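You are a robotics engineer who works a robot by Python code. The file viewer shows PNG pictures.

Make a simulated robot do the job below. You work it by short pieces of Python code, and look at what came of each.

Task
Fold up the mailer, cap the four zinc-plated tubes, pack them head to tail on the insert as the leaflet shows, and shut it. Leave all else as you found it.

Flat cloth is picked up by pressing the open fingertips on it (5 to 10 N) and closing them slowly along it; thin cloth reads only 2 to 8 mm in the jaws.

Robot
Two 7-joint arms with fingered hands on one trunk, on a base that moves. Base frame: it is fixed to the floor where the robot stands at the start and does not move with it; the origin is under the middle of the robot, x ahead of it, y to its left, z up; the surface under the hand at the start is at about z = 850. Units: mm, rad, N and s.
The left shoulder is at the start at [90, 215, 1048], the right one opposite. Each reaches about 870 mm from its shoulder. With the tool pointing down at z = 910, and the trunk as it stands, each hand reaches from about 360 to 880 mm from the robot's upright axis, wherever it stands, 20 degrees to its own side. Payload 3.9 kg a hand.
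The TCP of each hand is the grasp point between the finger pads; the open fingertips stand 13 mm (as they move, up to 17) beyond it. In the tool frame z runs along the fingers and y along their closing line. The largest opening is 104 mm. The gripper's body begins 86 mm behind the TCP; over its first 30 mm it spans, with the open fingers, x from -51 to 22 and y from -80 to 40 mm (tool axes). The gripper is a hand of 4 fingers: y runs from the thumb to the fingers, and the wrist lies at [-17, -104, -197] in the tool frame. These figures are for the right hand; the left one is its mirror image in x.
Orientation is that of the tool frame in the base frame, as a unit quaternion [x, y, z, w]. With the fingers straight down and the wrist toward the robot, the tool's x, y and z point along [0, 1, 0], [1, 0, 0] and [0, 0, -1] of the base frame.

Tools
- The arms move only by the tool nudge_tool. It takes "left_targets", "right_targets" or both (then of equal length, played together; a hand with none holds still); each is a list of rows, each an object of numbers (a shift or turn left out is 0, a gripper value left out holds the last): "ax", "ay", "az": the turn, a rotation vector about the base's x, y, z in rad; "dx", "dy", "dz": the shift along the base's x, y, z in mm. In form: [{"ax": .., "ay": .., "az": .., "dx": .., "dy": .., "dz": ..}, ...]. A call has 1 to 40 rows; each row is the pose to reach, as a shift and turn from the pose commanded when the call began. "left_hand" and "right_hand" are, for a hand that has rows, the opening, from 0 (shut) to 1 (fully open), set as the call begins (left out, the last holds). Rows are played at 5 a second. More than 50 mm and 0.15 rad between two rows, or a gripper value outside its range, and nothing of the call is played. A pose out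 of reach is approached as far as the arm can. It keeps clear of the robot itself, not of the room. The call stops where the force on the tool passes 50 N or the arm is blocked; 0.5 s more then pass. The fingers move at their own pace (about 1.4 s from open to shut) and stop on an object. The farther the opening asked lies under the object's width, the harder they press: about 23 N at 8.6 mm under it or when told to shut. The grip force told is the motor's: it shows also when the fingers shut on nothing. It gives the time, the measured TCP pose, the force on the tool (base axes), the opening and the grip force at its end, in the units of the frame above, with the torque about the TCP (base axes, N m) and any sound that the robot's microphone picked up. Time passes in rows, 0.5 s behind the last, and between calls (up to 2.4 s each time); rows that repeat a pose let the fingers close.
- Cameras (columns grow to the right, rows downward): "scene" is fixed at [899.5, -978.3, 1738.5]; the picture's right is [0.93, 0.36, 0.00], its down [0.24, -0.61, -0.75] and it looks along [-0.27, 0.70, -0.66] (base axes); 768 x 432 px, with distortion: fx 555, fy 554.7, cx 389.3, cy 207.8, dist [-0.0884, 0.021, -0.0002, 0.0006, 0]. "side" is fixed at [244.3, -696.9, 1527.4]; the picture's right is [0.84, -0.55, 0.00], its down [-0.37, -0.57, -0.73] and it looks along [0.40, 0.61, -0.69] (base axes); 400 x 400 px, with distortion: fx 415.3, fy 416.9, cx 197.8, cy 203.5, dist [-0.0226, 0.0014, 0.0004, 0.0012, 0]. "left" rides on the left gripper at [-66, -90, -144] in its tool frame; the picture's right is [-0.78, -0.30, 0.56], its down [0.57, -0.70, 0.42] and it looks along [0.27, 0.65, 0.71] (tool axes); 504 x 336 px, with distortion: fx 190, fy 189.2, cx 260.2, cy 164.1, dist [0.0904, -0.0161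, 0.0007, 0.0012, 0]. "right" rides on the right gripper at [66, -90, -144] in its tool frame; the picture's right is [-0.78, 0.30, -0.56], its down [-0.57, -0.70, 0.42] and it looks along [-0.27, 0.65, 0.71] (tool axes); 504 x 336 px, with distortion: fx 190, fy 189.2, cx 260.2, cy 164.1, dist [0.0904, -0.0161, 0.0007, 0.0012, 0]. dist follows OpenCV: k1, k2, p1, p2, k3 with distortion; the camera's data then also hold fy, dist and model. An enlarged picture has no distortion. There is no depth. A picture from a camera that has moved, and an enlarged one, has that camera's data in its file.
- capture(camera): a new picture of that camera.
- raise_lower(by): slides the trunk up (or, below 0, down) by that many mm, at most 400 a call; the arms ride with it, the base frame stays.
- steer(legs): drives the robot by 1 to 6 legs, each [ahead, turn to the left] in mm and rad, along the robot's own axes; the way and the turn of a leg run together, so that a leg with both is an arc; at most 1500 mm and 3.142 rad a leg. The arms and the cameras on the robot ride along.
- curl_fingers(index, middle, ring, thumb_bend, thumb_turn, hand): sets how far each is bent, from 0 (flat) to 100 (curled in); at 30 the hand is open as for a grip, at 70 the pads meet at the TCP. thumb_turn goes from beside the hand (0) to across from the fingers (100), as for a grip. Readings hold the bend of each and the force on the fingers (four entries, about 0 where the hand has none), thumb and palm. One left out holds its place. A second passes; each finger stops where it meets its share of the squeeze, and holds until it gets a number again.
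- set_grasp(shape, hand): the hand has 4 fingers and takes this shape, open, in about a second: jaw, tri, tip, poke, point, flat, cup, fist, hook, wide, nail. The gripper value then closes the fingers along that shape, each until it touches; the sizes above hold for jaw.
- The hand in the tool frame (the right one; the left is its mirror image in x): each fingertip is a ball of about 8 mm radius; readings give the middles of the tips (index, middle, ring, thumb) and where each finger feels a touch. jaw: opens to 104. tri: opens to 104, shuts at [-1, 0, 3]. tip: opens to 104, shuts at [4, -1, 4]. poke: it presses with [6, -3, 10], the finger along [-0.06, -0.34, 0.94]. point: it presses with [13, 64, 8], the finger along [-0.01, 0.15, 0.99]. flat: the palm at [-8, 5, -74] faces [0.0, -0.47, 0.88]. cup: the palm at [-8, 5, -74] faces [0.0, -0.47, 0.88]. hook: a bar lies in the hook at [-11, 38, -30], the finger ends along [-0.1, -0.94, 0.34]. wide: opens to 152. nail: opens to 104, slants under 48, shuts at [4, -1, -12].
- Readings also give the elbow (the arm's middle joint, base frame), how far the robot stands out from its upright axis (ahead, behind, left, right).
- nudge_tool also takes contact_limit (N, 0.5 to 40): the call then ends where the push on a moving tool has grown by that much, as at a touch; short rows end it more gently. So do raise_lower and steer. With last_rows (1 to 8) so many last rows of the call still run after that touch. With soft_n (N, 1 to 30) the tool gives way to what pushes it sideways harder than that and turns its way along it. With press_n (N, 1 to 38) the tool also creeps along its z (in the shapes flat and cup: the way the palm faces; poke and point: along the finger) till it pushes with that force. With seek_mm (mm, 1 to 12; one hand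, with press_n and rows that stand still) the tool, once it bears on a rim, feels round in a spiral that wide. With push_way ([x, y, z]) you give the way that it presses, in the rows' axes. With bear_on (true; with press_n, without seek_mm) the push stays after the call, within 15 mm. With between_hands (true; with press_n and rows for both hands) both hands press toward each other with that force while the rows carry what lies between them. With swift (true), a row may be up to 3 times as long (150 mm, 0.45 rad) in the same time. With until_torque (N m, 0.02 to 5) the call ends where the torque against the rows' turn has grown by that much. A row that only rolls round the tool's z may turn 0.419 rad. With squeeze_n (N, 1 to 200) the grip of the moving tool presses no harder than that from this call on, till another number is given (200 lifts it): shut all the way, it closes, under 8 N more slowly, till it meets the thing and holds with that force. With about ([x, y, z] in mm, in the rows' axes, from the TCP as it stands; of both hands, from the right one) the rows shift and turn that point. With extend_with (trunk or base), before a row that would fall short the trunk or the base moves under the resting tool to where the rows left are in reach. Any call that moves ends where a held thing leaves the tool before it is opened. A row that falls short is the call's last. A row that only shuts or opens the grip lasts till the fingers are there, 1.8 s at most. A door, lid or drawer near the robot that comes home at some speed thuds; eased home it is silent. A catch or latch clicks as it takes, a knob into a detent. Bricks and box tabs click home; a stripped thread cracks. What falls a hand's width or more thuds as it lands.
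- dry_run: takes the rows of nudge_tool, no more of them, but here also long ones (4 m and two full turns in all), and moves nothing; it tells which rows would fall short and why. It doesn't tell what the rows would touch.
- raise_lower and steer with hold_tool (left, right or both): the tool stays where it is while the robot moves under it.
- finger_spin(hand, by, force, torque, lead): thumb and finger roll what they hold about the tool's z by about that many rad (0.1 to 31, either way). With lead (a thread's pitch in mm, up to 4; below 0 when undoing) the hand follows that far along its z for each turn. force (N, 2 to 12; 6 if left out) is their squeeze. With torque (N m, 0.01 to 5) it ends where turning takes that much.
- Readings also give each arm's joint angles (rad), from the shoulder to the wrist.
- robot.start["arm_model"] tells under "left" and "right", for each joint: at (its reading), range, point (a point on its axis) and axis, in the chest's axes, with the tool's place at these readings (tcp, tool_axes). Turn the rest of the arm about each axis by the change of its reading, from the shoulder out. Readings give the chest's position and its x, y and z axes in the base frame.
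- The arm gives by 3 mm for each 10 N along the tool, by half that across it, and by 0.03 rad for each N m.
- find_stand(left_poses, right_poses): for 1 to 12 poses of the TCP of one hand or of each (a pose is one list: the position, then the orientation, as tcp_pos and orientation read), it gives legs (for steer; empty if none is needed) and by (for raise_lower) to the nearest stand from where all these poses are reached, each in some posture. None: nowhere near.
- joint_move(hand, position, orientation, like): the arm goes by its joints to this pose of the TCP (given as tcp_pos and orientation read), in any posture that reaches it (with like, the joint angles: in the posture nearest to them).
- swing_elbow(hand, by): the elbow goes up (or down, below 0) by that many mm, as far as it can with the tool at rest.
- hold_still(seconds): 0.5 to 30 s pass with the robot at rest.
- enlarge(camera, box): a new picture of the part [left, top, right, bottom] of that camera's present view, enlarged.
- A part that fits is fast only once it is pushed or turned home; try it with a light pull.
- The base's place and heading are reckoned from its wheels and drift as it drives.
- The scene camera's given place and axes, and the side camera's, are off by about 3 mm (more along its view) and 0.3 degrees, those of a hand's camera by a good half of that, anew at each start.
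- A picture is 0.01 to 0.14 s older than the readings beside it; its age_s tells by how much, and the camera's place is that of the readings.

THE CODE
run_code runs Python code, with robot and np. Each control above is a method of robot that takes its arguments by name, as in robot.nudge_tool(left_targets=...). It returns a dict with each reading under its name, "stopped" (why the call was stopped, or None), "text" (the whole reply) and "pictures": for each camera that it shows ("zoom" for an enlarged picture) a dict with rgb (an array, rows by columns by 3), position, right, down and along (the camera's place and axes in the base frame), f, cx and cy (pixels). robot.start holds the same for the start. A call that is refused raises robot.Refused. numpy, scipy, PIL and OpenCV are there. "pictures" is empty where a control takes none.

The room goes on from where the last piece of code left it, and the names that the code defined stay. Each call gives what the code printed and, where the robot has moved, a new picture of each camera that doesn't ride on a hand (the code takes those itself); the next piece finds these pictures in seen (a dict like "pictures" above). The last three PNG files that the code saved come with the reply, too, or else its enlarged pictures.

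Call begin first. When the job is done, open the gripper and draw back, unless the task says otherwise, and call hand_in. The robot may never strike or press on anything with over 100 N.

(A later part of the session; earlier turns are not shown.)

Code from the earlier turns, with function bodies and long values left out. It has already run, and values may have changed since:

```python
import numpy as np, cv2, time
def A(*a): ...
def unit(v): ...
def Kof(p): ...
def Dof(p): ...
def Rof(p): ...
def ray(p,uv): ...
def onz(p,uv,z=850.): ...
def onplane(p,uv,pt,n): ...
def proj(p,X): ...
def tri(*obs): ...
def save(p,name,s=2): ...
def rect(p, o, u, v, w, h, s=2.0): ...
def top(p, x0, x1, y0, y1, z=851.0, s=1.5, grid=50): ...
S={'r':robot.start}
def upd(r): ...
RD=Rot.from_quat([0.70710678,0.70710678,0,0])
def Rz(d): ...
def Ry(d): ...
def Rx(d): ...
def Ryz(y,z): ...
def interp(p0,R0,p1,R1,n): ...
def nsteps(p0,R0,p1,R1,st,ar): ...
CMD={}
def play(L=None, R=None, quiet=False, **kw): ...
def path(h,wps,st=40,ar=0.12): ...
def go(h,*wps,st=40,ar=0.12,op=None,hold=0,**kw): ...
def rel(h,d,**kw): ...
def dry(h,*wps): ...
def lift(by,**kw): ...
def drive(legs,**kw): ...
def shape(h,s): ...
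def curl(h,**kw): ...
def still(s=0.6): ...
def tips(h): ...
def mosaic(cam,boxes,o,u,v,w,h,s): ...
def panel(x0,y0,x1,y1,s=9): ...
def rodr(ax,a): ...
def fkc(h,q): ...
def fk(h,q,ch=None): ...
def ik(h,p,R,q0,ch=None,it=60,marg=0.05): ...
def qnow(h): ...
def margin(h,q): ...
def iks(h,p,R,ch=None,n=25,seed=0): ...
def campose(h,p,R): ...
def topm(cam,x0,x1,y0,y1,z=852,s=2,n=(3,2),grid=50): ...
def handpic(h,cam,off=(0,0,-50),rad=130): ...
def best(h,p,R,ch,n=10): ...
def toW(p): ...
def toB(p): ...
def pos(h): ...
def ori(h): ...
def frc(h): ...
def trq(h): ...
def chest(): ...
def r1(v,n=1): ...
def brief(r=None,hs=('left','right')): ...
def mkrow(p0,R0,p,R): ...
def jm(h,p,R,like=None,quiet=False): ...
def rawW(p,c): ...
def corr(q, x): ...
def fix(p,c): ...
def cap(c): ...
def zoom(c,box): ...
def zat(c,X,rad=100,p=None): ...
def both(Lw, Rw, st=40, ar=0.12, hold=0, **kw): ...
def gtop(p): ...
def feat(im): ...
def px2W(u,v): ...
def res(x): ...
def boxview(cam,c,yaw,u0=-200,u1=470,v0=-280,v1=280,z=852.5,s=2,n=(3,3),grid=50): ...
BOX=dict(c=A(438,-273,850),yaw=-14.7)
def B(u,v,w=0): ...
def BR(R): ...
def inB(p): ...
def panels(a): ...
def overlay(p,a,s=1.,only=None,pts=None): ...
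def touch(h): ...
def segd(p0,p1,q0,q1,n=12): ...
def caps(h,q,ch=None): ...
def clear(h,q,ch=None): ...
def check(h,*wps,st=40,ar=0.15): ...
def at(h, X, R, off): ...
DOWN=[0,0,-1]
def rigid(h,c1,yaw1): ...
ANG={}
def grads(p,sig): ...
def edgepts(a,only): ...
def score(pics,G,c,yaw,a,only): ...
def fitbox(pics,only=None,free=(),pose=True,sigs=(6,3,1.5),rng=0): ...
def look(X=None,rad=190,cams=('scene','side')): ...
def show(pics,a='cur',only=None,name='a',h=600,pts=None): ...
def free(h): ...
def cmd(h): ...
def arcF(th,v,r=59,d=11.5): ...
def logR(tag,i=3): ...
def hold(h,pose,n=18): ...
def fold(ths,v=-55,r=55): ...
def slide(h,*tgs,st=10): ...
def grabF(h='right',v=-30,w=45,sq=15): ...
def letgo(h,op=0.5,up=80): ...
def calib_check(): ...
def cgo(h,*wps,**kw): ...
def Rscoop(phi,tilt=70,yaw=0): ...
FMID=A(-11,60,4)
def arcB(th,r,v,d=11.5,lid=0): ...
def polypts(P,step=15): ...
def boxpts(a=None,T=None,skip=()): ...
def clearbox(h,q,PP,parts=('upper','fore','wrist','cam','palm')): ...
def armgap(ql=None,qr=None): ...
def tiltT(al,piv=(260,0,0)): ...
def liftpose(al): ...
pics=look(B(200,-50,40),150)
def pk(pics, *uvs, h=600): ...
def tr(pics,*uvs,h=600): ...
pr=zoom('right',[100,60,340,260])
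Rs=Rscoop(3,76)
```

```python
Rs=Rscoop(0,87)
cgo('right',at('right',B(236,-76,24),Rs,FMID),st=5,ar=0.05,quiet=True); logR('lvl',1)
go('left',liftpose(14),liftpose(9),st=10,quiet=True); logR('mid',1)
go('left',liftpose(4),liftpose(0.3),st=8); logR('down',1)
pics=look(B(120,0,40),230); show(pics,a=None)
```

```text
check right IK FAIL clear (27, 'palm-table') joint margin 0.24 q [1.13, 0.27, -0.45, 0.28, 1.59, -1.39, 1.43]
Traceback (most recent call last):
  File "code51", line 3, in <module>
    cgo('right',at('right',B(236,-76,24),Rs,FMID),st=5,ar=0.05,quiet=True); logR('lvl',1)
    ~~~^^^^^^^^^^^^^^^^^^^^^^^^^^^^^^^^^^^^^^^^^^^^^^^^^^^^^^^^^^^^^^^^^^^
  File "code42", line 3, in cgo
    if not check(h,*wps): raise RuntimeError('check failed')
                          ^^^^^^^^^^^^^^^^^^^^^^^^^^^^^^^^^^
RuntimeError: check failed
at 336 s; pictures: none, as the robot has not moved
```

```python
r=upd(robot.raise_lower(by=-50,hold_tool='both')); CMD.clear(); brief(); print(qnow('left'),qnow('right'))
Rs=Rscoop(4,86)
cgo('right',at('right',B(234,-76,23),Rs,FMID),st=5,ar=0.05,quiet=True); logR('lvl',1)
go('left',liftpose(14),liftpose(9),st=10,quiet=True); logR('mid',1)
go('left',liftpose(4),liftpose(0.3),st=8); logR('down',1)
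pics=look(B(120,0,40),230); show(pics,a=None)
```

```text
t 337.2 stopped: None
  left p [344.0, -366.0, 1022.2] y [0.99, 0.05, -0.16] z [-0.16, -0.01, -0.99] F [-0.3, 0.4, -0.4] op 0.0 g 22.9 ff [17.6, 2.5, 2.0, 0.1, 21.9, 0.1]
  right p [662.6, -399.2, 923.6] y [0.06, -0.24, -0.97] z [-0.03, 0.97, -0.24] F [-0.1, 0.2, -1.3] op 103.6 g 0.1 ff [0.3, 0.0, 0.1, 0.0, 0.0, 0.1]
   left_touch : [[-9.2, 0.6, 4.8], [10.3, -2.4, 2.6], [28.7, -4.2, -0.7], [1.3, -3.6, 3.1]]
   right_touch : [[15.0, 38.8, -27.4], None, None, None]
[ 1.3  0.8 -1.3  2.5  1.  -1.7  2. ] [ 1.   0.5 -0.7  1.   1.6 -1.3  1.9]
check right ok clear (27, 'palm-table') joint margin 0.71 q [0.93, 0.53, -0.64, 0.94, 1.73, -1.3, 1.73]
lvl [233.5, -75.4, 22.6] [[258.1, -107.3, 44.9], None, [200.9, -148.4, 51.8], None] [0.4, 0.0, 0.8, 0.1, 0.0, 0.1] [-0.2, -0.2, -0.5] [17.2, 2.7, 1.3, 0.0, 21.7, 0.0] None []
mid [233.7, -75.9, 22.4] [[256.4, -107.6, 45.8], None, None, None] [0.8, 0.1, 0.0, 0.0, 0.0, 0.1] [0.5, -0.2, -0.5] [18.1, 2.7, 0.7, 0.0, 21.1, 0.0] None []
t 342.9 stopped: None
  left p [304.7, -371.9, 894.8] y [1.0, 0.04, -0.0] z [-0.0, 0.01, -1.0] F [0.2, 0.3, 0.3] op 0.0 g 23.4 ff [19.0, 3.4, 1.4, 0.0, 23.4, 0.0]
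   left_touch : [[-8.8, 1.1, 6.1], [10.6, -2.0, 3.0], [28.9, -5.3, 0.5], [0.9, -3.8, 2.5]]
   right_touch : [[11.8, 38.0, -28.4], None, None, None]
down [233.4, -75.7, 22.3] [[255.0, -106.6, 48.0], None, None, None] [0.9, 0.0, 0.0, 0.0, 0.1, 0.0] [-0.1, -0.4, -1.1] [19.0, 3.4, 1.4, 0.0, 23.4, 0.0] None []
at 343 s; pictures: scene, side, a.png
```

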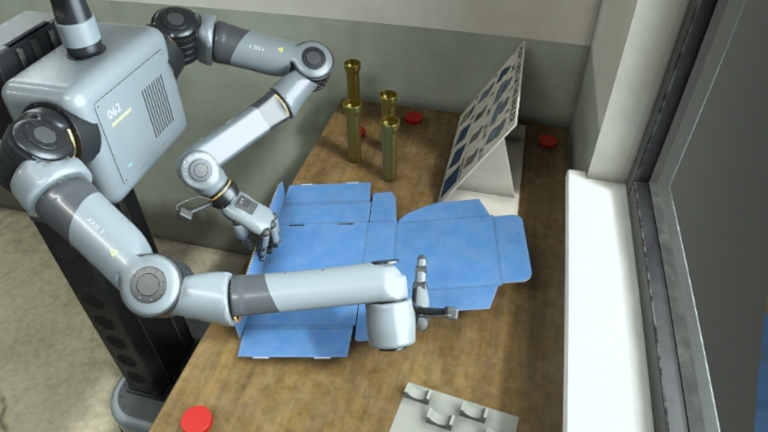

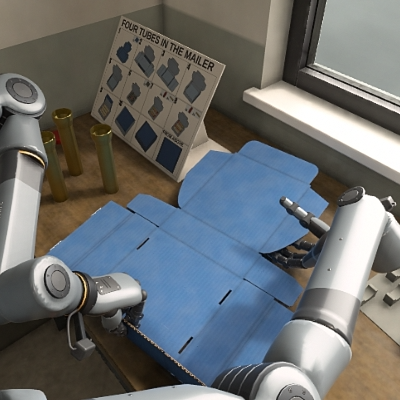

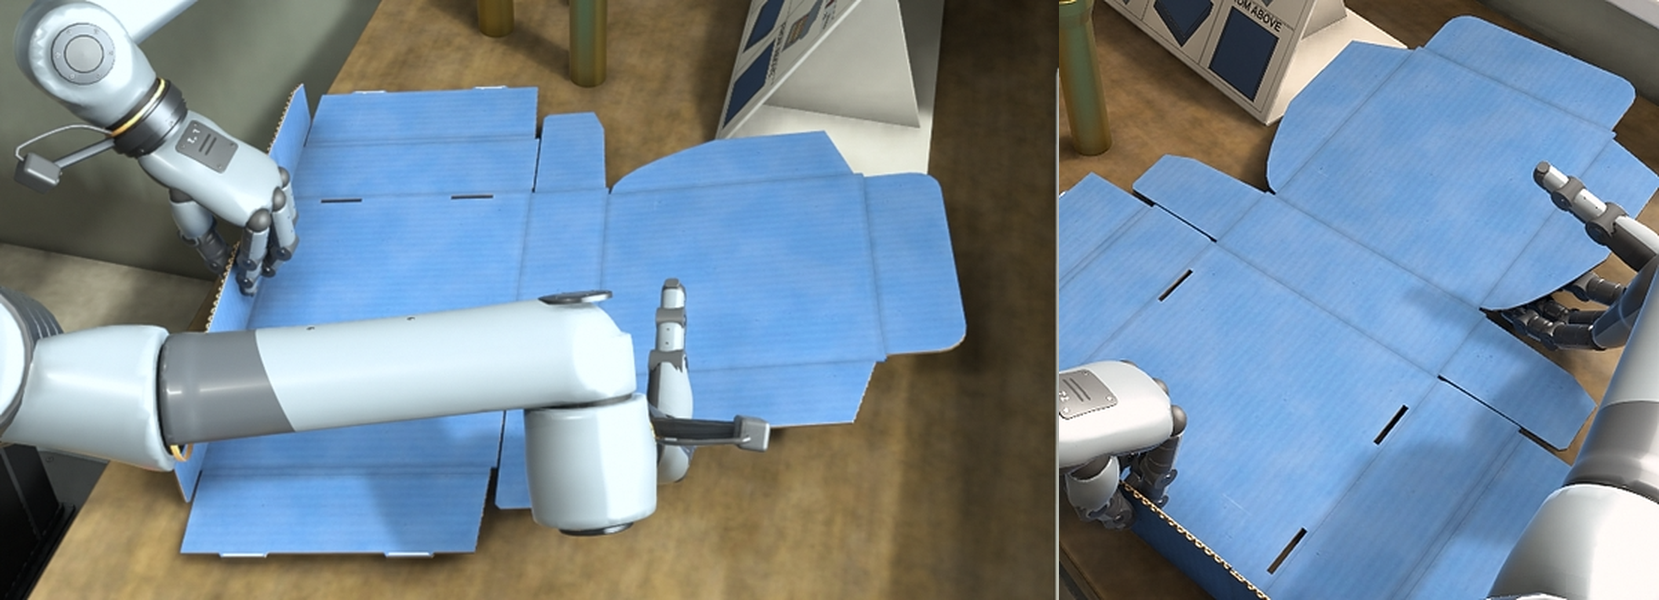

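```python
print(toW(S['r']['left_elbow']),clear('left',qnow('left')))
x1=tr(pics,(472,197),(1175,285))
(p_,uv_),=pk(pics,(341,200)); x0=onz(p_,uv_,850+(x1[2]-850)*0.35); print(x0)
yw=np.degrees(np.arctan2(*(x1-x0)[[1,0]])); print(yw)
BOX['yaw']=yw; BOX['c']=np.r_[((x0+x1)/2-Rz(yw).apply([0,106.5,0]))[:2],850]; print(BOX)
go('left',None,op=1,hold=6,quiet=True); logR('open',1)
Rh=BR(Rz(-30)*Ry(4)*RD)
cgo('left',(B(-85,20,45),Rh),quiet=True); print([r1(inB(t)) for t in tips('left')])
rel('left',[0,0,-40],st=4,contact_limit=7); print(touch('left'))
go('left',None,hold=5,press_n=18,bear_on=True,push_way=DOWN); print(touch('left')); logR('held',1)
ANG.update(B=15,lid=5)
pics=look(B(80,0,40),230); fitbox(pics,only=('base','slot','SL','IL','SR','IR'),rng=8); fitbox(pics,free=('B','lid','F'),pose=False,rng=10); show(pics)
```

```text
[ 324.1  -40.7 1162.2] (82, 'palm-table')
W [446.8, -213.2, 866.7] box [37.3, 127.2, 16.7] [0.0, 0.0]
[ 332.2 -232.7  855.8]
9.626364184638925
{'c': array([ 407.3, -327.9,  850. ]), 'yaw': np.float64(9.626364184638925)}
open [227.6, -119.1, 22.4] [[246.2, -147.0, 46.1], None, None, None] [0.7, 0.1, 0.0, 0.0, 0.1, 0.0] [-1.3, -0.8, -0.5] [0.0, 0.0, 0.0, 0.0, 0.0, 0.0] None []
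check left ok clear (79, 'upper-tubeB') joint margin 0.05 q [0.38, 0.77, -1.23, 2.46, 0.07, -1.53, 1.14]
[[-38.4, -18.1, 38.9], [-27.0, 1.1, 36.7], [-14.5, 21.8, 39.4], [-135.5, 50.8, 47.9]]
t 349.6 stopped: stopped in row 8 (left hand): the force on the tool changed by as much as was asked; the commanded pose now lies on the row's line, as far along as the tool got
  left p [321.1, -321.6, 872.9] y [0.94, -0.34, -0.05] z [-0.04, 0.02, -1.0] F [-1.5, 0.5, 5.3] op 97.1 g 0.1 ff [0.1, 4.1, 0.0, 0.0, 0.5, 0.0]
   left_touch : [None, [15.3, 62.7, 11.6], None, [0.4, -34.8, -43.4]]
   right_touch : [[12.2, 44.5, -17.8], None, None, None]
   stopped in row 8 (left hand) : the force on the tool changed by as much as was asked; the commanded pose now lies on the row's line, as far along as the tool got
[None, [-22.4, 3.4, 8.3], None, [-112.2, 36.9, 68.0]]
t 351.3 stopped: None
  left p [323.2, -323.4, 865.5] y [0.94, -0.34, -0.03] z [-0.02, 0.01, -1.0] F [-1.8, 4.6, 16.3] op 95.2 g 0.1 ff [0.0, 16.5, 0.0, 0.0, 0.2, 0.1]
   left_mean force : [-1.37, 3.21, 12.58]
   left_still pressing with : 18
   left_touch : [None, [9.9, 61.6, 11.9], None, None]
   right_mean force : [-0.24, -0.9, -2.85]
   right_touch : [[11.1, 43.6, -17.0], None, [-36.6, 54.7, 0.1], None]
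[None, [-23.9, -2.8, 2.0], None, None]
held [226.7, -119.7, 22.8] [[245.1, -142.2, 42.2], None, [200.9, -120.0, 26.6], None] [1.0, 0.1, 2.3, 0.1, 0.0, 0.0] [0.4, -1.0, -2.9] [0.0, 16.5, 0.0, 0.0, 0.2, 0.1] None []
box [412.1, -322.0] 11.15 {} score 0.719
box [412.1, -322.0] 11.15 {'B': 16.4, 'lid': -0.4, 'F': 87.4} score 0.802
at 352 s; pictures: scene, side, a.png
```

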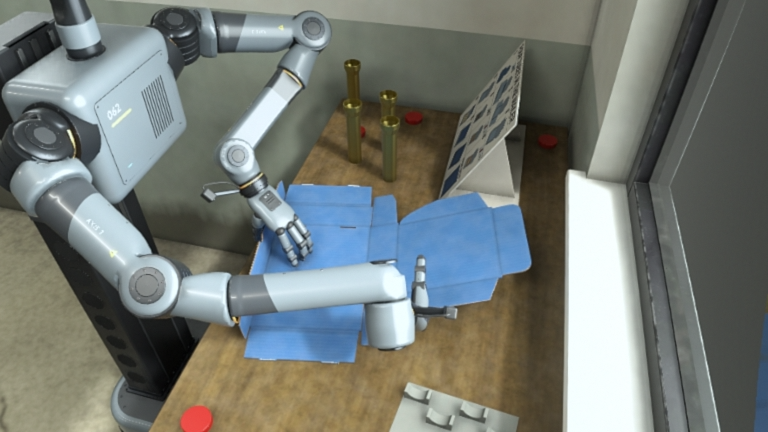

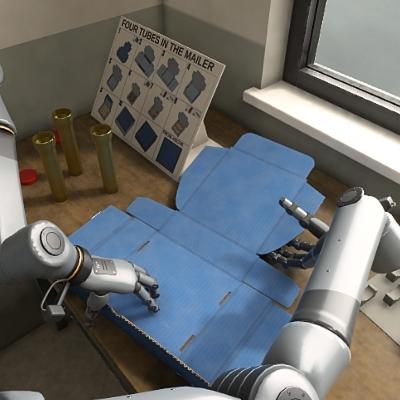

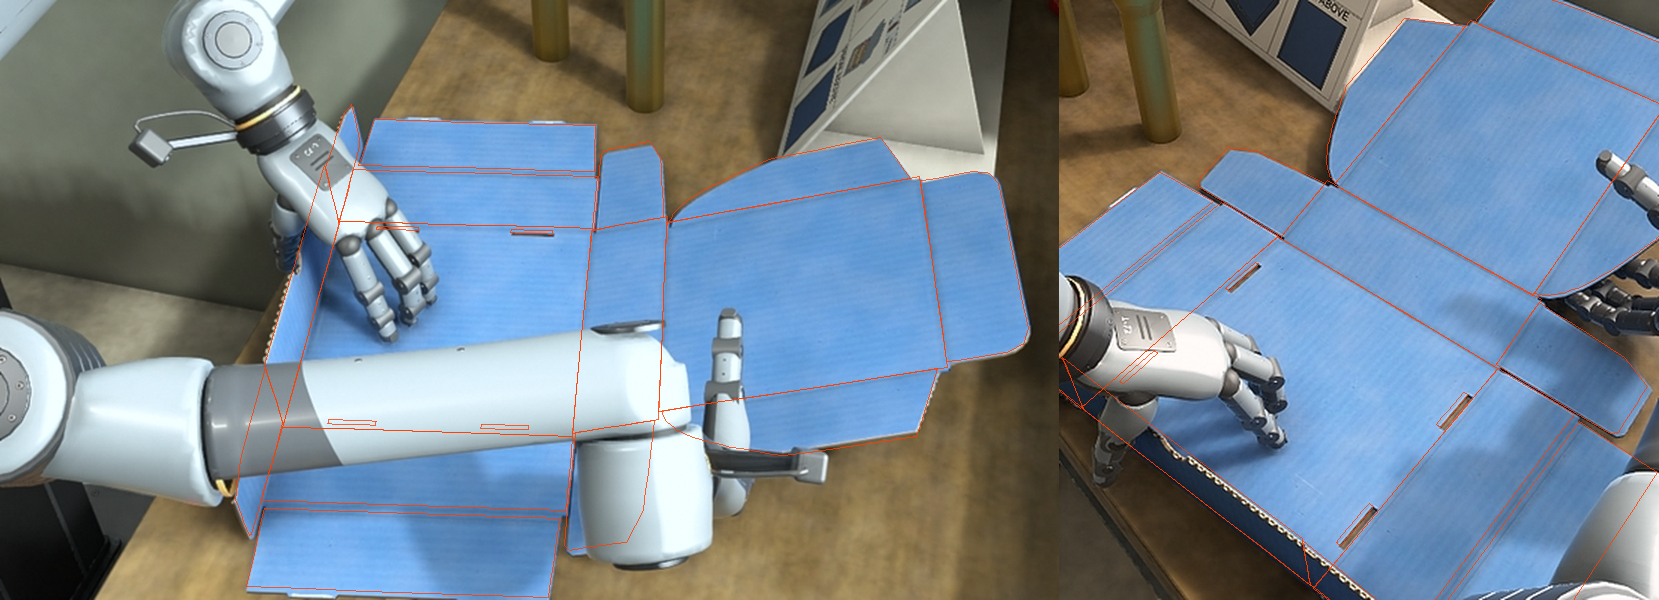

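```python
def backpose(th,lid=6,v=-110,r=125,tilt=84,cap_=92): return at('right',arcB(th,r,v,d=14,lid=lid),Rscoop(min(th+lid,cap_),tilt),FMID)
print(check('right',*[backpose(t) for t in (20,32,45,60,75,90,105,120,130)]))
for th in (20,32,45,60):
    cgo('right',backpose(th),st=7,ar=0.06,quiet=True); logR(th,1)
ANG.update(B=60,lid=6)
pics=look(B(80,0,90),230); fitbox(pics,free=('B','lid'),pose=False,rng=10); fitbox(pics,free=('B','lid','DR'),sigs=(3,1.5)); show(pics)
```

```text
check right ok clear (30, 'palm-table') joint margin 0.42 q [-0.29, 0.56, -0.12, 2.1, 1.99, -0.74, 0.13]
True
check right ok clear (30, 'palm-table') joint margin 0.77 q [0.8, 0.58, -0.61, 1.21, 1.66, -1.12, 1.49]
20 [230.5, -112.2, 36.3] [[243.2, -144.4, 66.3], None, None, None] [3.9, 0.0, 0.0, 0.1, 0.0, 0.1] [0.9, -3.0, -3.9] [0.0, 17.3, 0.0, 0.0, 0.1, 0.0] None []
check right ok clear (49, 'palm-table') joint margin 0.96 q [0.65, 0.66, -0.55, 1.47, 1.61, -0.98, 1.44]
32 [218.8, -110.5, 62.2] [[223.1, -144.8, 96.3], None, None, None] [3.2, 0.0, 0.1, 0.0, 0.1, 0.1] [0.7, -1.5, -2.9] [0.0, 18.6, 0.1, 0.0, 0.3, 0.1] None []
check right ok clear (66, 'palm-table') joint margin 0.84 q [0.48, 0.71, -0.48, 1.67, 1.57, -0.83, 1.31]
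45 [203.7, -111.4, 85.9] [[196.2, -147.6, 122.2], None, None, None] [3.2, 0.0, 0.0, 0.0, 0.0, 0.0] [1.4, -1.5, -2.4] [0.0, 18.6, 0.0, 0.1, 0.3, 0.1] None []
check right ok clear (79, 'palm-table') joint margin 0.68 q [0.31, 0.73, -0.41, 1.83, 1.61, -0.67, 1.06]
60 [180.2, -110.6, 105.8] [[162.6, -149.1, 138.8], None, None, None] [2.3, 0.0, 0.1, 0.0, 0.1, 0.0] [2.0, -1.4, -1.9] [0.1, 17.9, 0.0, 0.0, 0.2, 0.1] None []
box [412.1, -322.0] 11.15 {'B': 68.9, 'lid': 5.1} score 0.595
box [412.6, -320.4] 13.56 {'B': 58.3, 'lid': 13.1, 'DR': 15.2} score 0.819
at 361 s; pictures: scene, side, a.png
```

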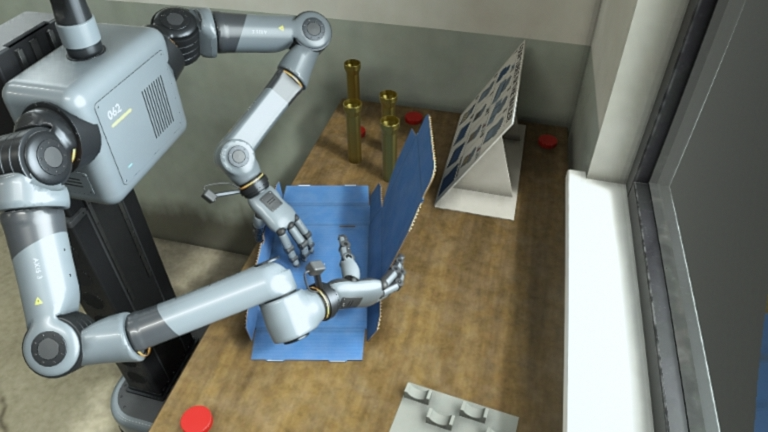

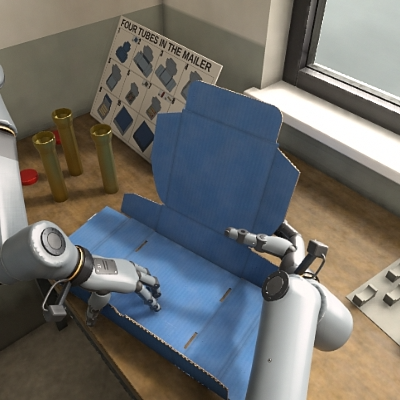

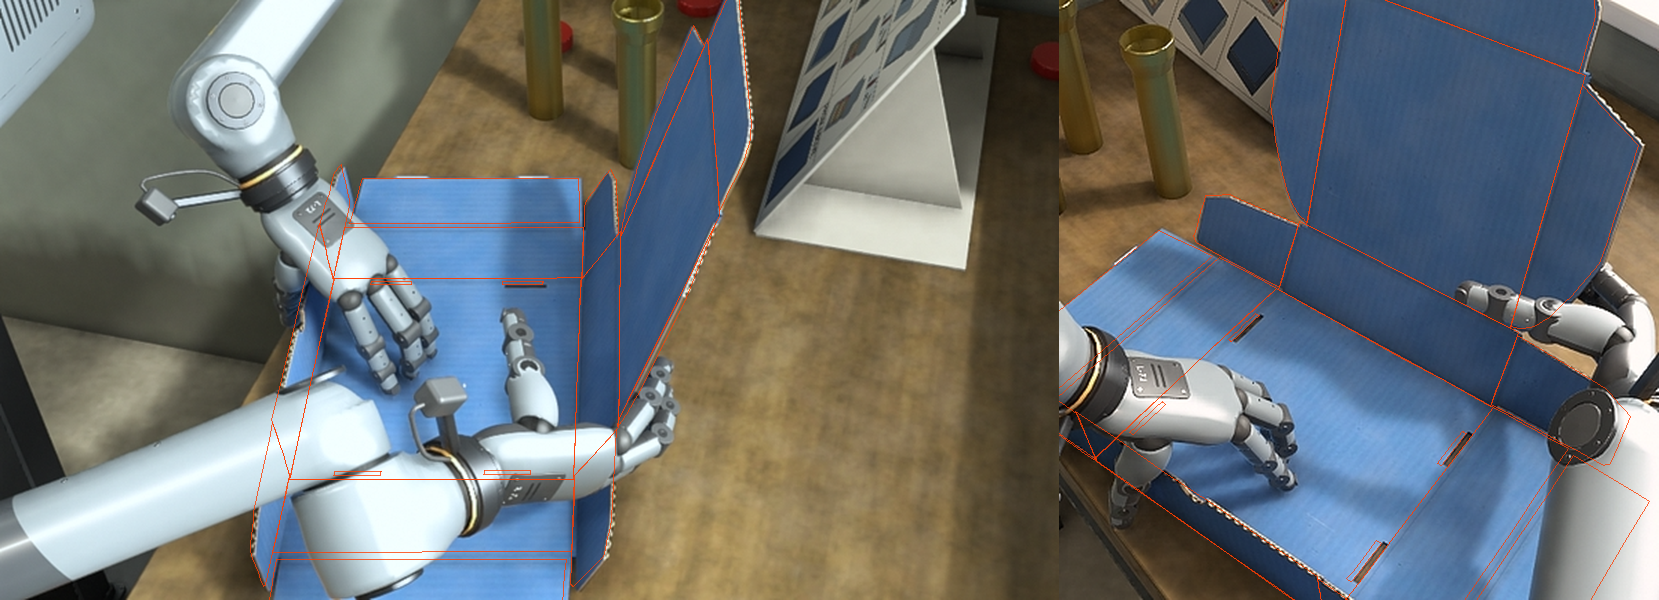

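```python
FR=A(-35,59,0)
def backpose2(th,lid=10,v=-112,r=112,tilt=86,phi=80): return at('right',arcB(th,r,v,d=14,lid=lid),Rscoop(min(th+lid,phi),tilt),FR)
q=qnow('right')
for th in (75,90,105,120,130):
    p_,R_=backpose2(th); q,ok=ik('right',p_,R_,q); print(th,ok,clearbox('right',q,boxpts(dict(ANG,B=th,lid=13))),armgap(qr=q))
print(clearbox('left',qnow('left'),boxpts(dict(ANG,B=127,lid=16),skip=('F','FL','base'))))
for th in (75,90,105):
    cgo('right',backpose2(th),st=7,ar=0.06,quiet=True); logR(th,2)
ANG.update(B=105,lid=12)
pics=look(B(50,0,90),230); fitbox(pics,free=('B','lid'),rng=4); show(pics)
```

```text
75 True {'upper': (252, 'FR'), 'fore': (90, 'FR'), 'wrist': (62, 'DR'), 'palm': (-4, 'DR'), 'cam': (116, 'DR')} (177, 'palm-wrist')
90 True {'upper': (280, 'FR'), 'fore': (92, 'FR'), 'wrist': (52, 'DR'), 'palm': (-9, 'DR'), 'cam': (90, 'DR')} (167, 'palm-palm')
105 True {'upper': (307, 'FR'), 'fore': (89, 'FR'), 'wrist': (39, 'DR'), 'palm': (-9, 'DR'), 'cam': (73, 'DR')} (152, 'palm-palm')
120 True {'upper': (282, 'T'), 'fore': (79, 'FR'), 'wrist': (28, 'DR'), 'palm': (-3, 'DR'), 'cam': (72, 'DR')} (139, 'palm-palm')
130 True {'upper': (263, 'T'), 'fore': (72, 'FR'), 'wrist': (23, 'DR'), 'palm': (2, 'DR'), 'cam': (77, 'DR')} (131, 'palm-palm')
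{'upper': (212, 'DL'), 'fore': (-40, 'T'), 'wrist': (-32, 'T'), 'palm': (4, 'lid'), 'cam': (22, 'T')}
check right ok clear (92, 'palm-table') joint margin 0.65 q [0.2, 0.66, -0.29, 1.86, 1.81, -0.71, 0.64]
75 [145.4, -111.1, 110.4] [[120.7, -162.6, 161.4], None, None, None] [1.8, 0.1, 0.1, 0.1, 0.0, 0.1] [1.7, -1.1, 0.0] [0.1, 17.9, 0.1, 0.0, 0.3, 0.1] None []
check right ok clear (105, 'palm-table') joint margin 0.54 q [0.1, 0.69, -0.25, 1.98, 1.8, -0.71, 0.67]
90 [114.9, -112.8, 114.9] [[89.4, -163.7, 165.4], None, None, None] [1.4, 0.0, 0.3, 0.0, 0.1, 0.0] [2.1, -0.4, -1.4] [0.0, 17.7, 0.0, 0.1, 0.2, 0.0] None []
check right ok clear (103, 'palm-table') joint margin 0.45 q [0.0, 0.72, -0.22, 2.06, 1.81, -0.7, 0.65]
105 [85.3, -112.2, 115.2] [None, None, [71.0, -148.2, 113.2], None] [0.1, 0.1, 1.8, 0.0, 0.0, 0.0] [1.6, -0.4, 0.2] [0.0, 17.7, 0.0, 0.1, 0.1, 0.0] None []
box [416.1, -320.3] 13.47 {'B': 106.1, 'lid': 3.7} score 0.876
at 368 s; pictures: scene, side, a.png
```

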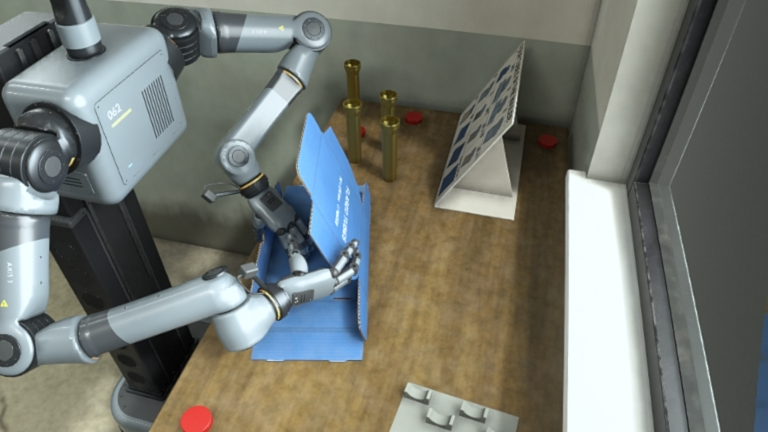

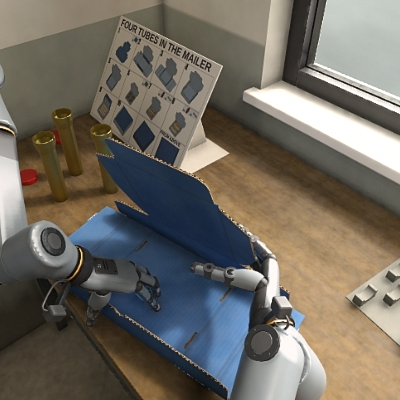

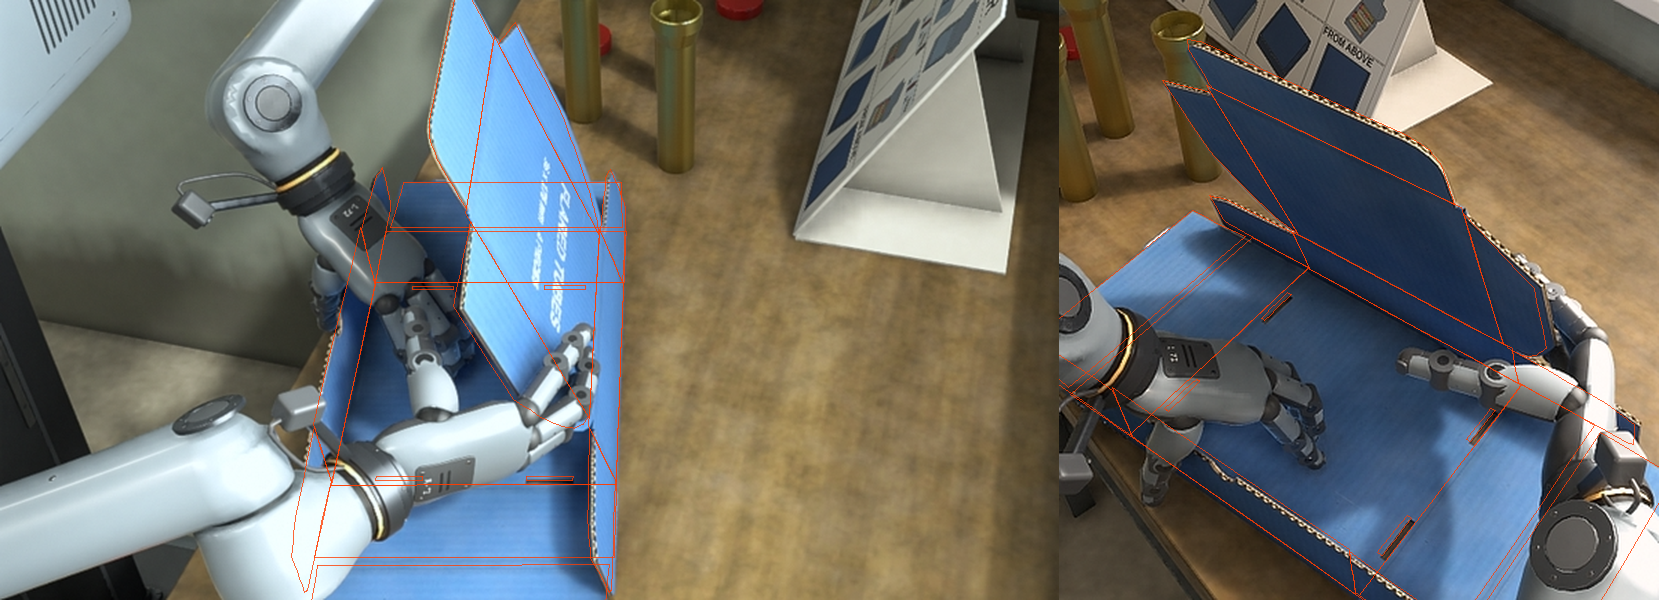

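```python
BOX['c']=A(414,-320.3,850)
print(clearbox('left',qnow('left'),boxpts(dict(ANG,B=124,lid=6),skip=('F','FL','base'))))
for th in (115,124):
    cgo('right',backpose2(th),st=7,ar=0.06,quiet=True); logR(th,2)
ANG.update(B=124,lid=5)
pics=look(B(50,0,90),230); fitbox(pics,free=('B','lid'),pose=False,rng=4)
for th in (105,88,74):
    cgo('right',backpose2(th),st=8,ar=0.06,quiet=True); logR(th,2)
ANG.update(B=90,lid=0,DR=5)
pics=look(B(50,0,90),230); fitbox(pics,free=('B','lid','DR'),rng=6); show(pics)
```

```text
{'upper': (196, 'DL'), 'fore': (12, 'T'), 'wrist': (33, 'T'), 'palm': (40, 'lid'), 'cam': (83, 'T')}
check right ok clear (97, 'palm-table') joint margin 0.41 q [-0.06, 0.72, -0.2, 2.1, 1.82, -0.71, 0.63]
115 [67.6, -113.5, 107.9] [None, None, [52.5, -148.6, 106.7], None] [0.0, 0.0, 1.6, 0.0, 0.0, 0.0] [1.5, -0.0, -0.5] [0.0, 17.6, 0.0, 0.0, 0.6, 0.0] None []
check right ok clear (89, 'palm-table') joint margin 0.38 q [-0.12, 0.74, -0.19, 2.13, 1.85, -0.7, 0.58]
124 [53.6, -112.4, 99.2] [None, None, [48.6, -111.2, 94.8], None] [0.0, 0.1, 1.6, 0.0, 0.0, 0.1] [1.4, -0.4, 0.8] [0.1, 18.2, 0.0, 0.0, 0.0, 0.0] None []
box [414.0, -320.3] 13.47 {'B': 119.9, 'lid': 9.0} score 0.915
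check right ok clear (103, 'palm-table') joint margin 0.45 q [0.01, 0.73, -0.23, 2.06, 1.82, -0.69, 0.65]
105 [85.4, -112.0, 111.7] [None, None, [71.8, -147.9, 109.3], None] [0.0, 0.0, 0.2, 0.1, 0.0, 0.0] [0.8, -0.3, 0.5] [0.1, 17.3, 0.0, 0.0, 0.3, 0.0] None []
check right ok clear (105, 'palm-table') joint margin 0.56 q [0.12, 0.69, -0.26, 1.96, 1.8, -0.7, 0.66]
88 [120.4, -111.7, 114.9] None [0.0, 0.1, 0.0, 0.1, 0.1, 0.1] [-0.0, -0.1, -0.2] [0.0, 17.1, 0.0, 0.0, 0.2, 0.0] None []
check right ok clear (99, 'palm-table') joint margin 0.66 q [0.2, 0.65, -0.28, 1.85, 1.8, -0.72, 0.64]
74 [146.8, -112.4, 112.0] None [0.0, 0.0, 0.1, 0.0, 0.0, 0.0] [-0.1, -1.1, -0.1] [0.0, 17.0, 0.0, 0.0, 0.7, 0.0] None []
box [414.4, -317.5] 14.77 {'B': 87.0, 'lid': 3.6, 'DR': -3.4} score 0.797
at 379 s; pictures: scene, side, a.png
```

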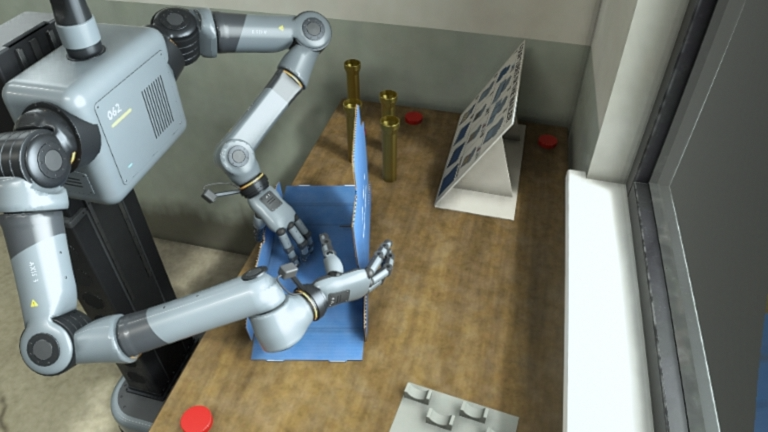

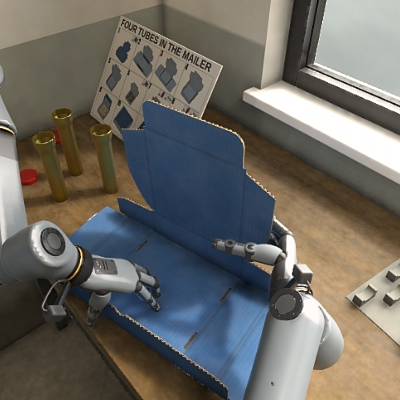

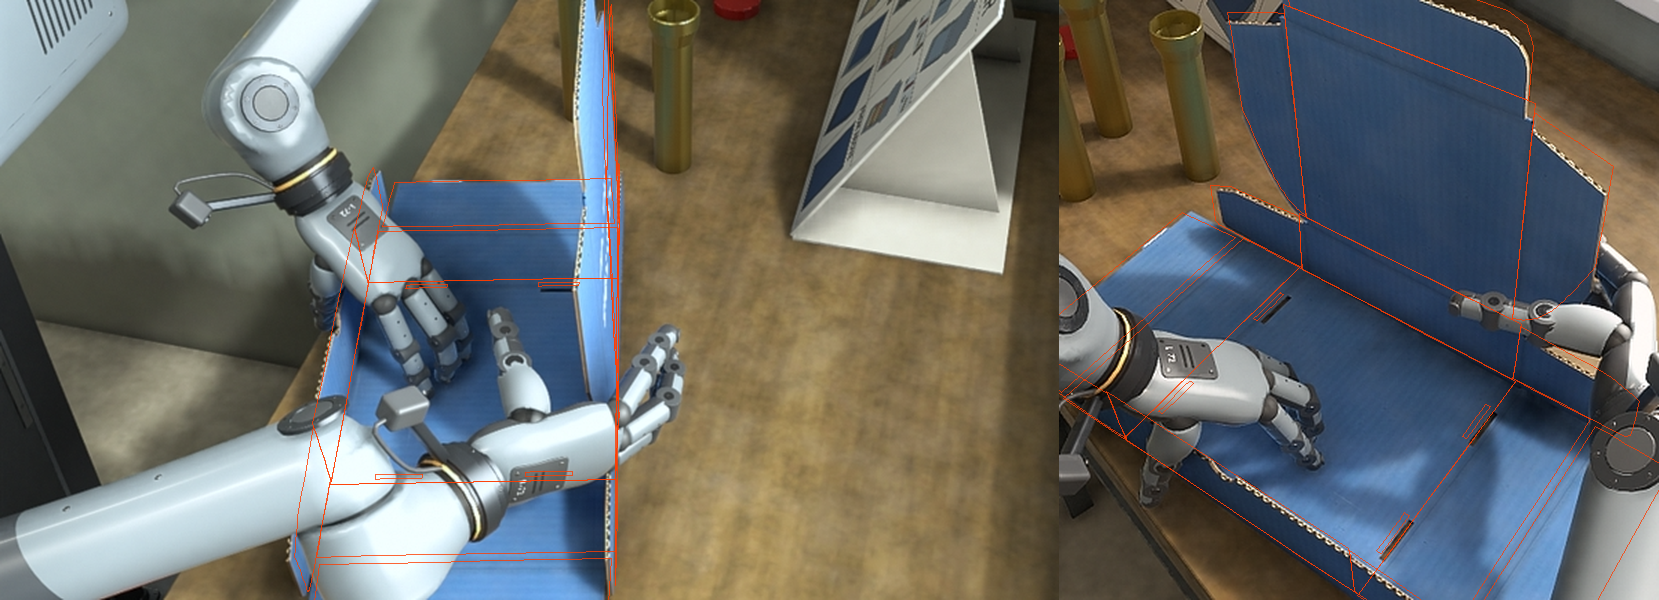

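```python
p_,R_=cmd('right')
cgo('right',p_+Rz(BOX['yaw']).apply([0,-110,20]),(B(20,-300,170),Rz(40)*RD),quiet=True)
BOX['c']=A(413,-320.3,850); BOX['yaw']=13.5; ANG.update(B=93,lid=3,DR=0)
def fitall(free,X=None,rad=240,rng=5,base=('base','slot','SL','IL','SR','IR'),cams=('scene','side'),h=600,prng=2):
    pics=look(B(30,0,90) if X is None else X,rad,cams)
    fitbox(pics,only=base,rng=prng,sigs=(3,1.5))
    for f in free:
        f=f if isinstance(f,tuple) else (f,)
        fitbox(pics,free=f,pose=False,rng=rng,sigs=(4,2,1.2))
    show(pics,h=h); return pics
pics=fitall([('B','lid'),'F','DR'])
```

```text
check right ok clear (108, 'palm-table') joint margin 0.39 q [0.31, 1.22, -0.23, 2.12, 1.34, -1.17, 0.0]
box [413.1, -320.3] 13.49 {} score 0.775
box [413.1, -320.3] 13.49 {'B': 83.3, 'lid': 12.3} score 0.85
box [413.1, -320.3] 13.49 {'F': 89.3} score 0.851
box [413.1, -320.3] 13.49 {'DR': 5.6} score 0.86
at 386 s; pictures: scene, side, a.png
```

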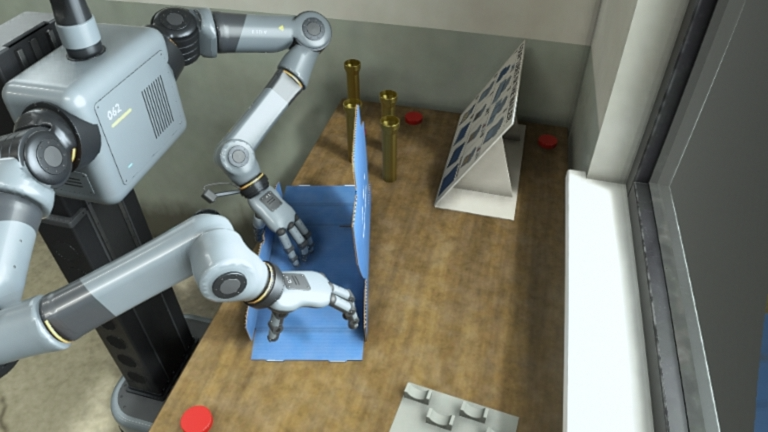

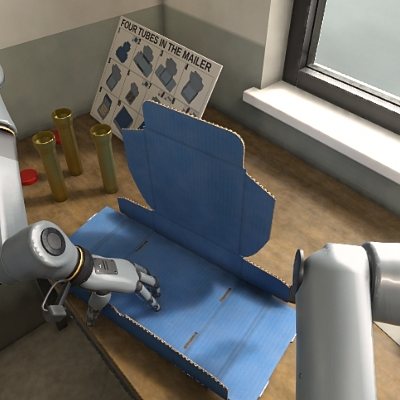

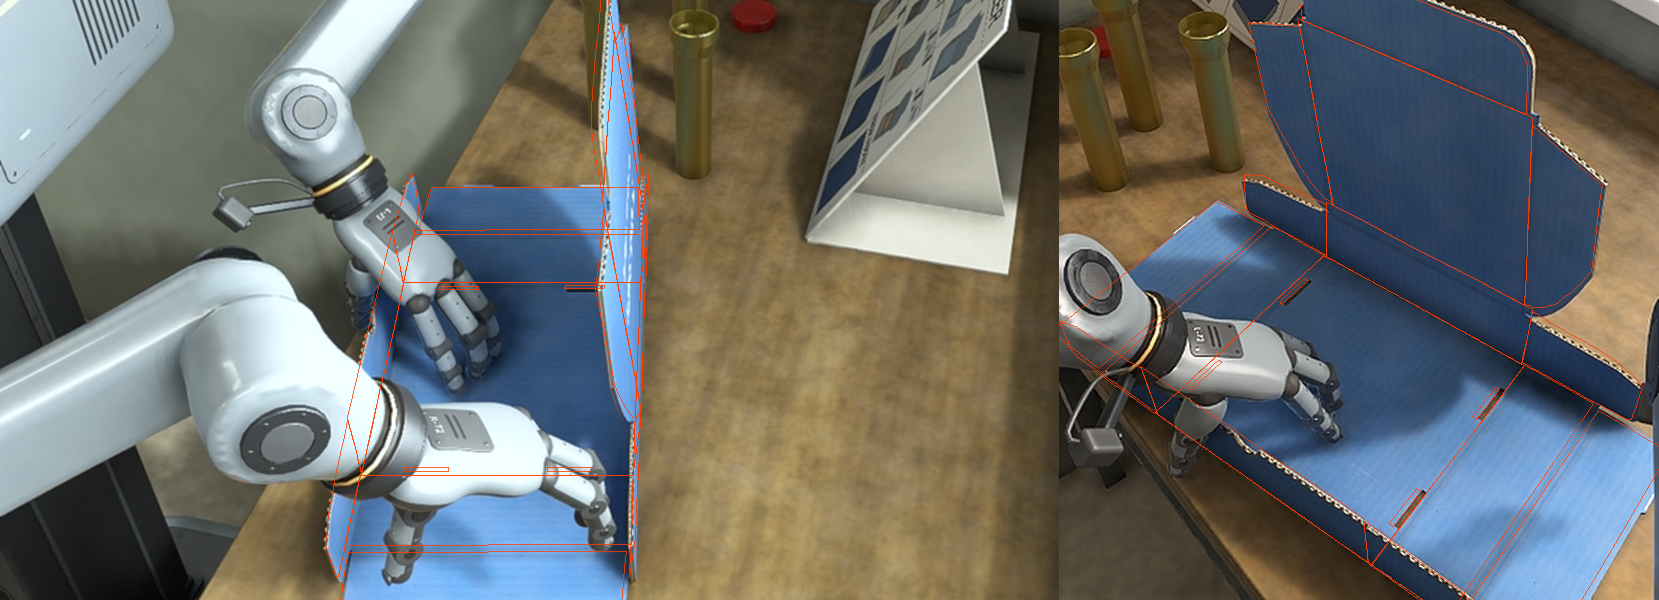

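```python
pics=[zat('scene',B(110,-160,40),70),zat('side',B(110,160,40),70),zat('side',B(110,-160,40),70)]
fitbox(pics,only=('BL','BR','B'),free=('B',),pose=False,rng=8,sigs=(5,3,2))
show(pics,h=430)
pics2=[cap('left'),cap('right')]; show(pics2,name='b',h=560)
```

```text
box [413.1, -320.3] 13.49 {'B': 89.6} score 0.677
at 390 s; pictures: a.png, b.png
```

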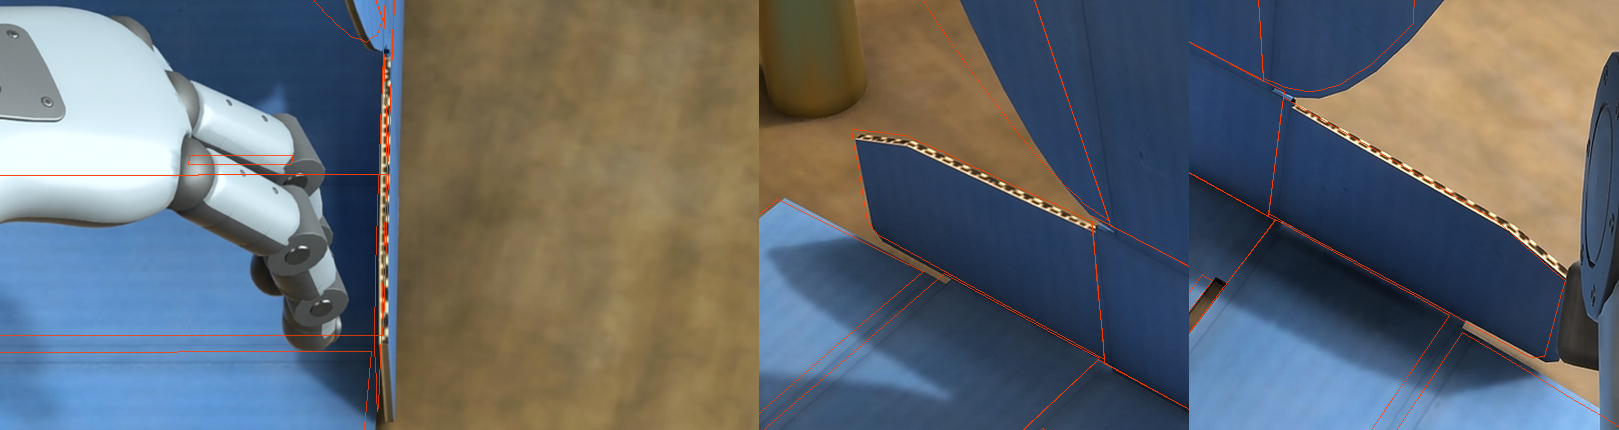

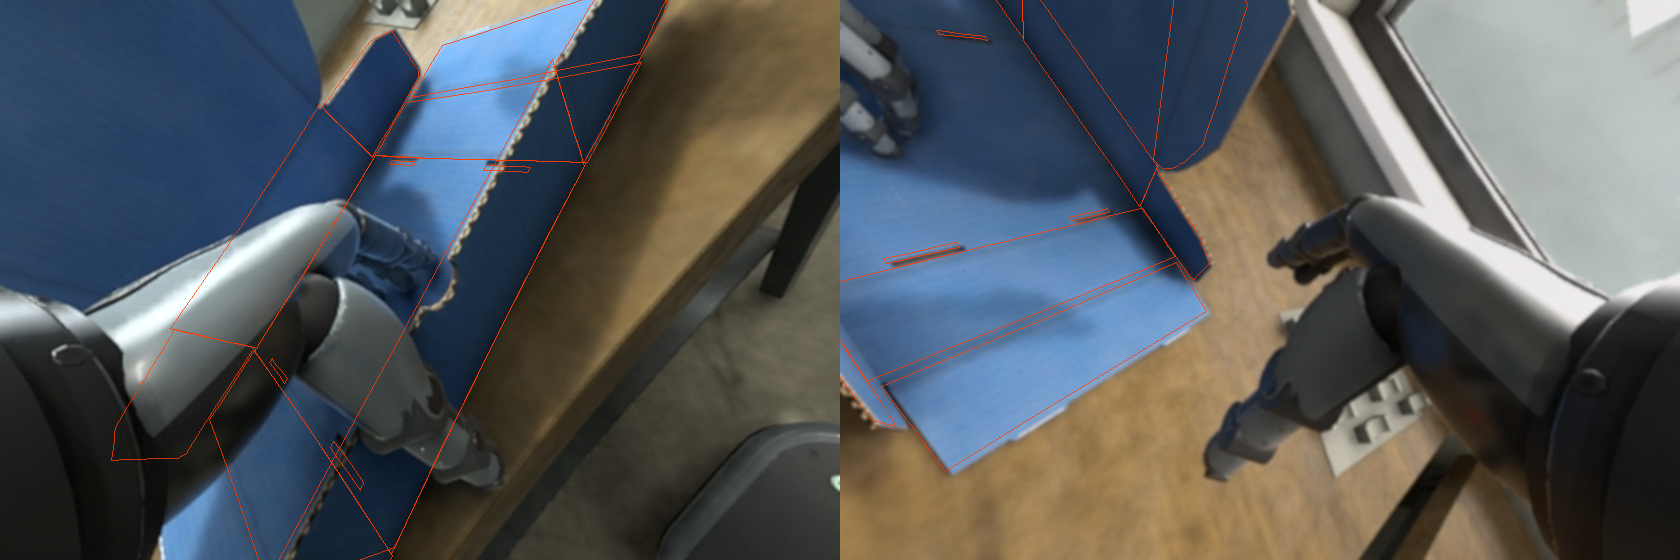

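```python
BOX['c']=A(413,-322.3,850); ANG.update(B=89.6,lid=5,F=88,DR=3)
shape('right','point')
rel('left',[0,0,14],quiet=True)
Rh=BR(Rz(-30)*Ry(3)*RD)
hold('left',(B(-88,62,15),Rh),16); print(clear('left',qnow('left')))
still(1); IDX=A(S['r']['right_fingertips'][0]); print(S['r']['right_fingertips'])
def earpt(t,s,phi,r=82,w=40,d=11.3):
    # t=+1 back, -1 front; s=-1 right, +1 left
    f=np.radians(phi); e=A(-t*np.sin(f),s*np.cos(f)); n=A(t*np.cos(f),s*np.sin(f))
    x=A(t*109.5,s*110.2)+r*e+d*n; return B(x[0],x[1],w)
def lg(h,tag,i=0):
    o='left' if h=='right' else 'right'
    print(tag,r1(inB(tips(h)[i])),touch(h),S['r'][h+'_finger forces'],r1(Rz(-BOX['yaw']).apply(frc(h))),'other',max(S['r'][o+'_finger forces']),S['r']['stopped'] or '',[k for k in S['r'] if 'reach' in k] or '')
Rp=BR(Rz(10)*Ry(20)*RD)
w=[at('right',earpt(1,-1,-10,r=88,w=130),Rp,IDX),at('right',earpt(1,-1,-10,r=88),Rp,IDX)]
check('right',*w,*[at('right',earpt(1,-1,f),Rp,IDX) for f in (30,60,90,125)])
cgo('right',*w,quiet=True); lg('right','start')
for f0,f1 in ((0,30),(45,75),(90,105),(115,125)):
    go('right',*[at('right',earpt(1,-1,f),Rp,IDX) for f in (f0,(f0+f1)/2,f1)],st=8,quiet=True); lg('right',f1)
ANG['BR']=120
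pics=[zat('scene',B(40,-100,40),120),zat('side',B(40,-100,40),120)]; fitbox(pics,only=('BR',),free=('BR',),pose=False,rng=8); show(pics,h=500)
```

```text
point [[13.3, 66.5, -1.2], [-11.4, -7.9, -50.9], [-29.9, -9.3, -56.1], [19.6, 31.9, -26.8]] [26.0, 96.0, 96.0, 94.0, 84.0]
hold left [None, [-35.6, 44.0, 3.7], None, None] [0.0, 15.2, 0.0, 0.1, 0.0, 0.1]
(56, 'palm-table')
[[13.4, 64.3, -0.9], [-10.8, -6.9, -55.2], [-29.8, -9.1, -62.1], [19.3, 29.4, -26.1]]
check right ok clear (87, 'palm-table') joint margin 0.26 q [0.6, 0.83, -0.92, 2.21, 0.77, -1.54, 0.84]
check right ok clear (88, 'palm-table') joint margin 0.43 q [0.71, 0.87, -0.8, 1.8, 0.98, -1.39, 0.47]
start [136.7, -192.8, 41.0] None [0.0, 0.0, 0.1, 0.1, 0.0, 0.1] [-0.0, 0.5, 1.0] other 15.8  
30 [78.9, -187.5, 39.7] [[71.3, -184.9, 39.8], None, None, None] [0.5, 0.0, 0.0, 0.0, 0.0, 0.0] [1.3, 1.0, 0.4] other 15.5  
75 [33.2, -143.5, 40.2] [[32.5, -135.2, 55.6], None, None, None] [0.8, 0.0, 0.0, 0.1, 0.1, 0.0] [-0.5, -0.9, -0.6] other 15.7  
105 [24.5, -102.9, 38.4] [[30.3, -93.1, 57.7], None, None, None] [0.4, 0.0, 0.0, 0.0, 0.0, 0.1] [0.3, -0.9, 0.2] other 16.8  
125 [33.5, -73.1, 40.5] [[42.6, -66.0, 59.4], None, None, None] [0.6, 0.0, 0.0, 0.0, 0.1, 0.0] [-0.4, -0.4, -0.1] other 16.8  
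box [413.0, -322.3] 13.49 {'BR': 124.1} score 0.935
at 409 s; pictures: scene, side, a.png
```

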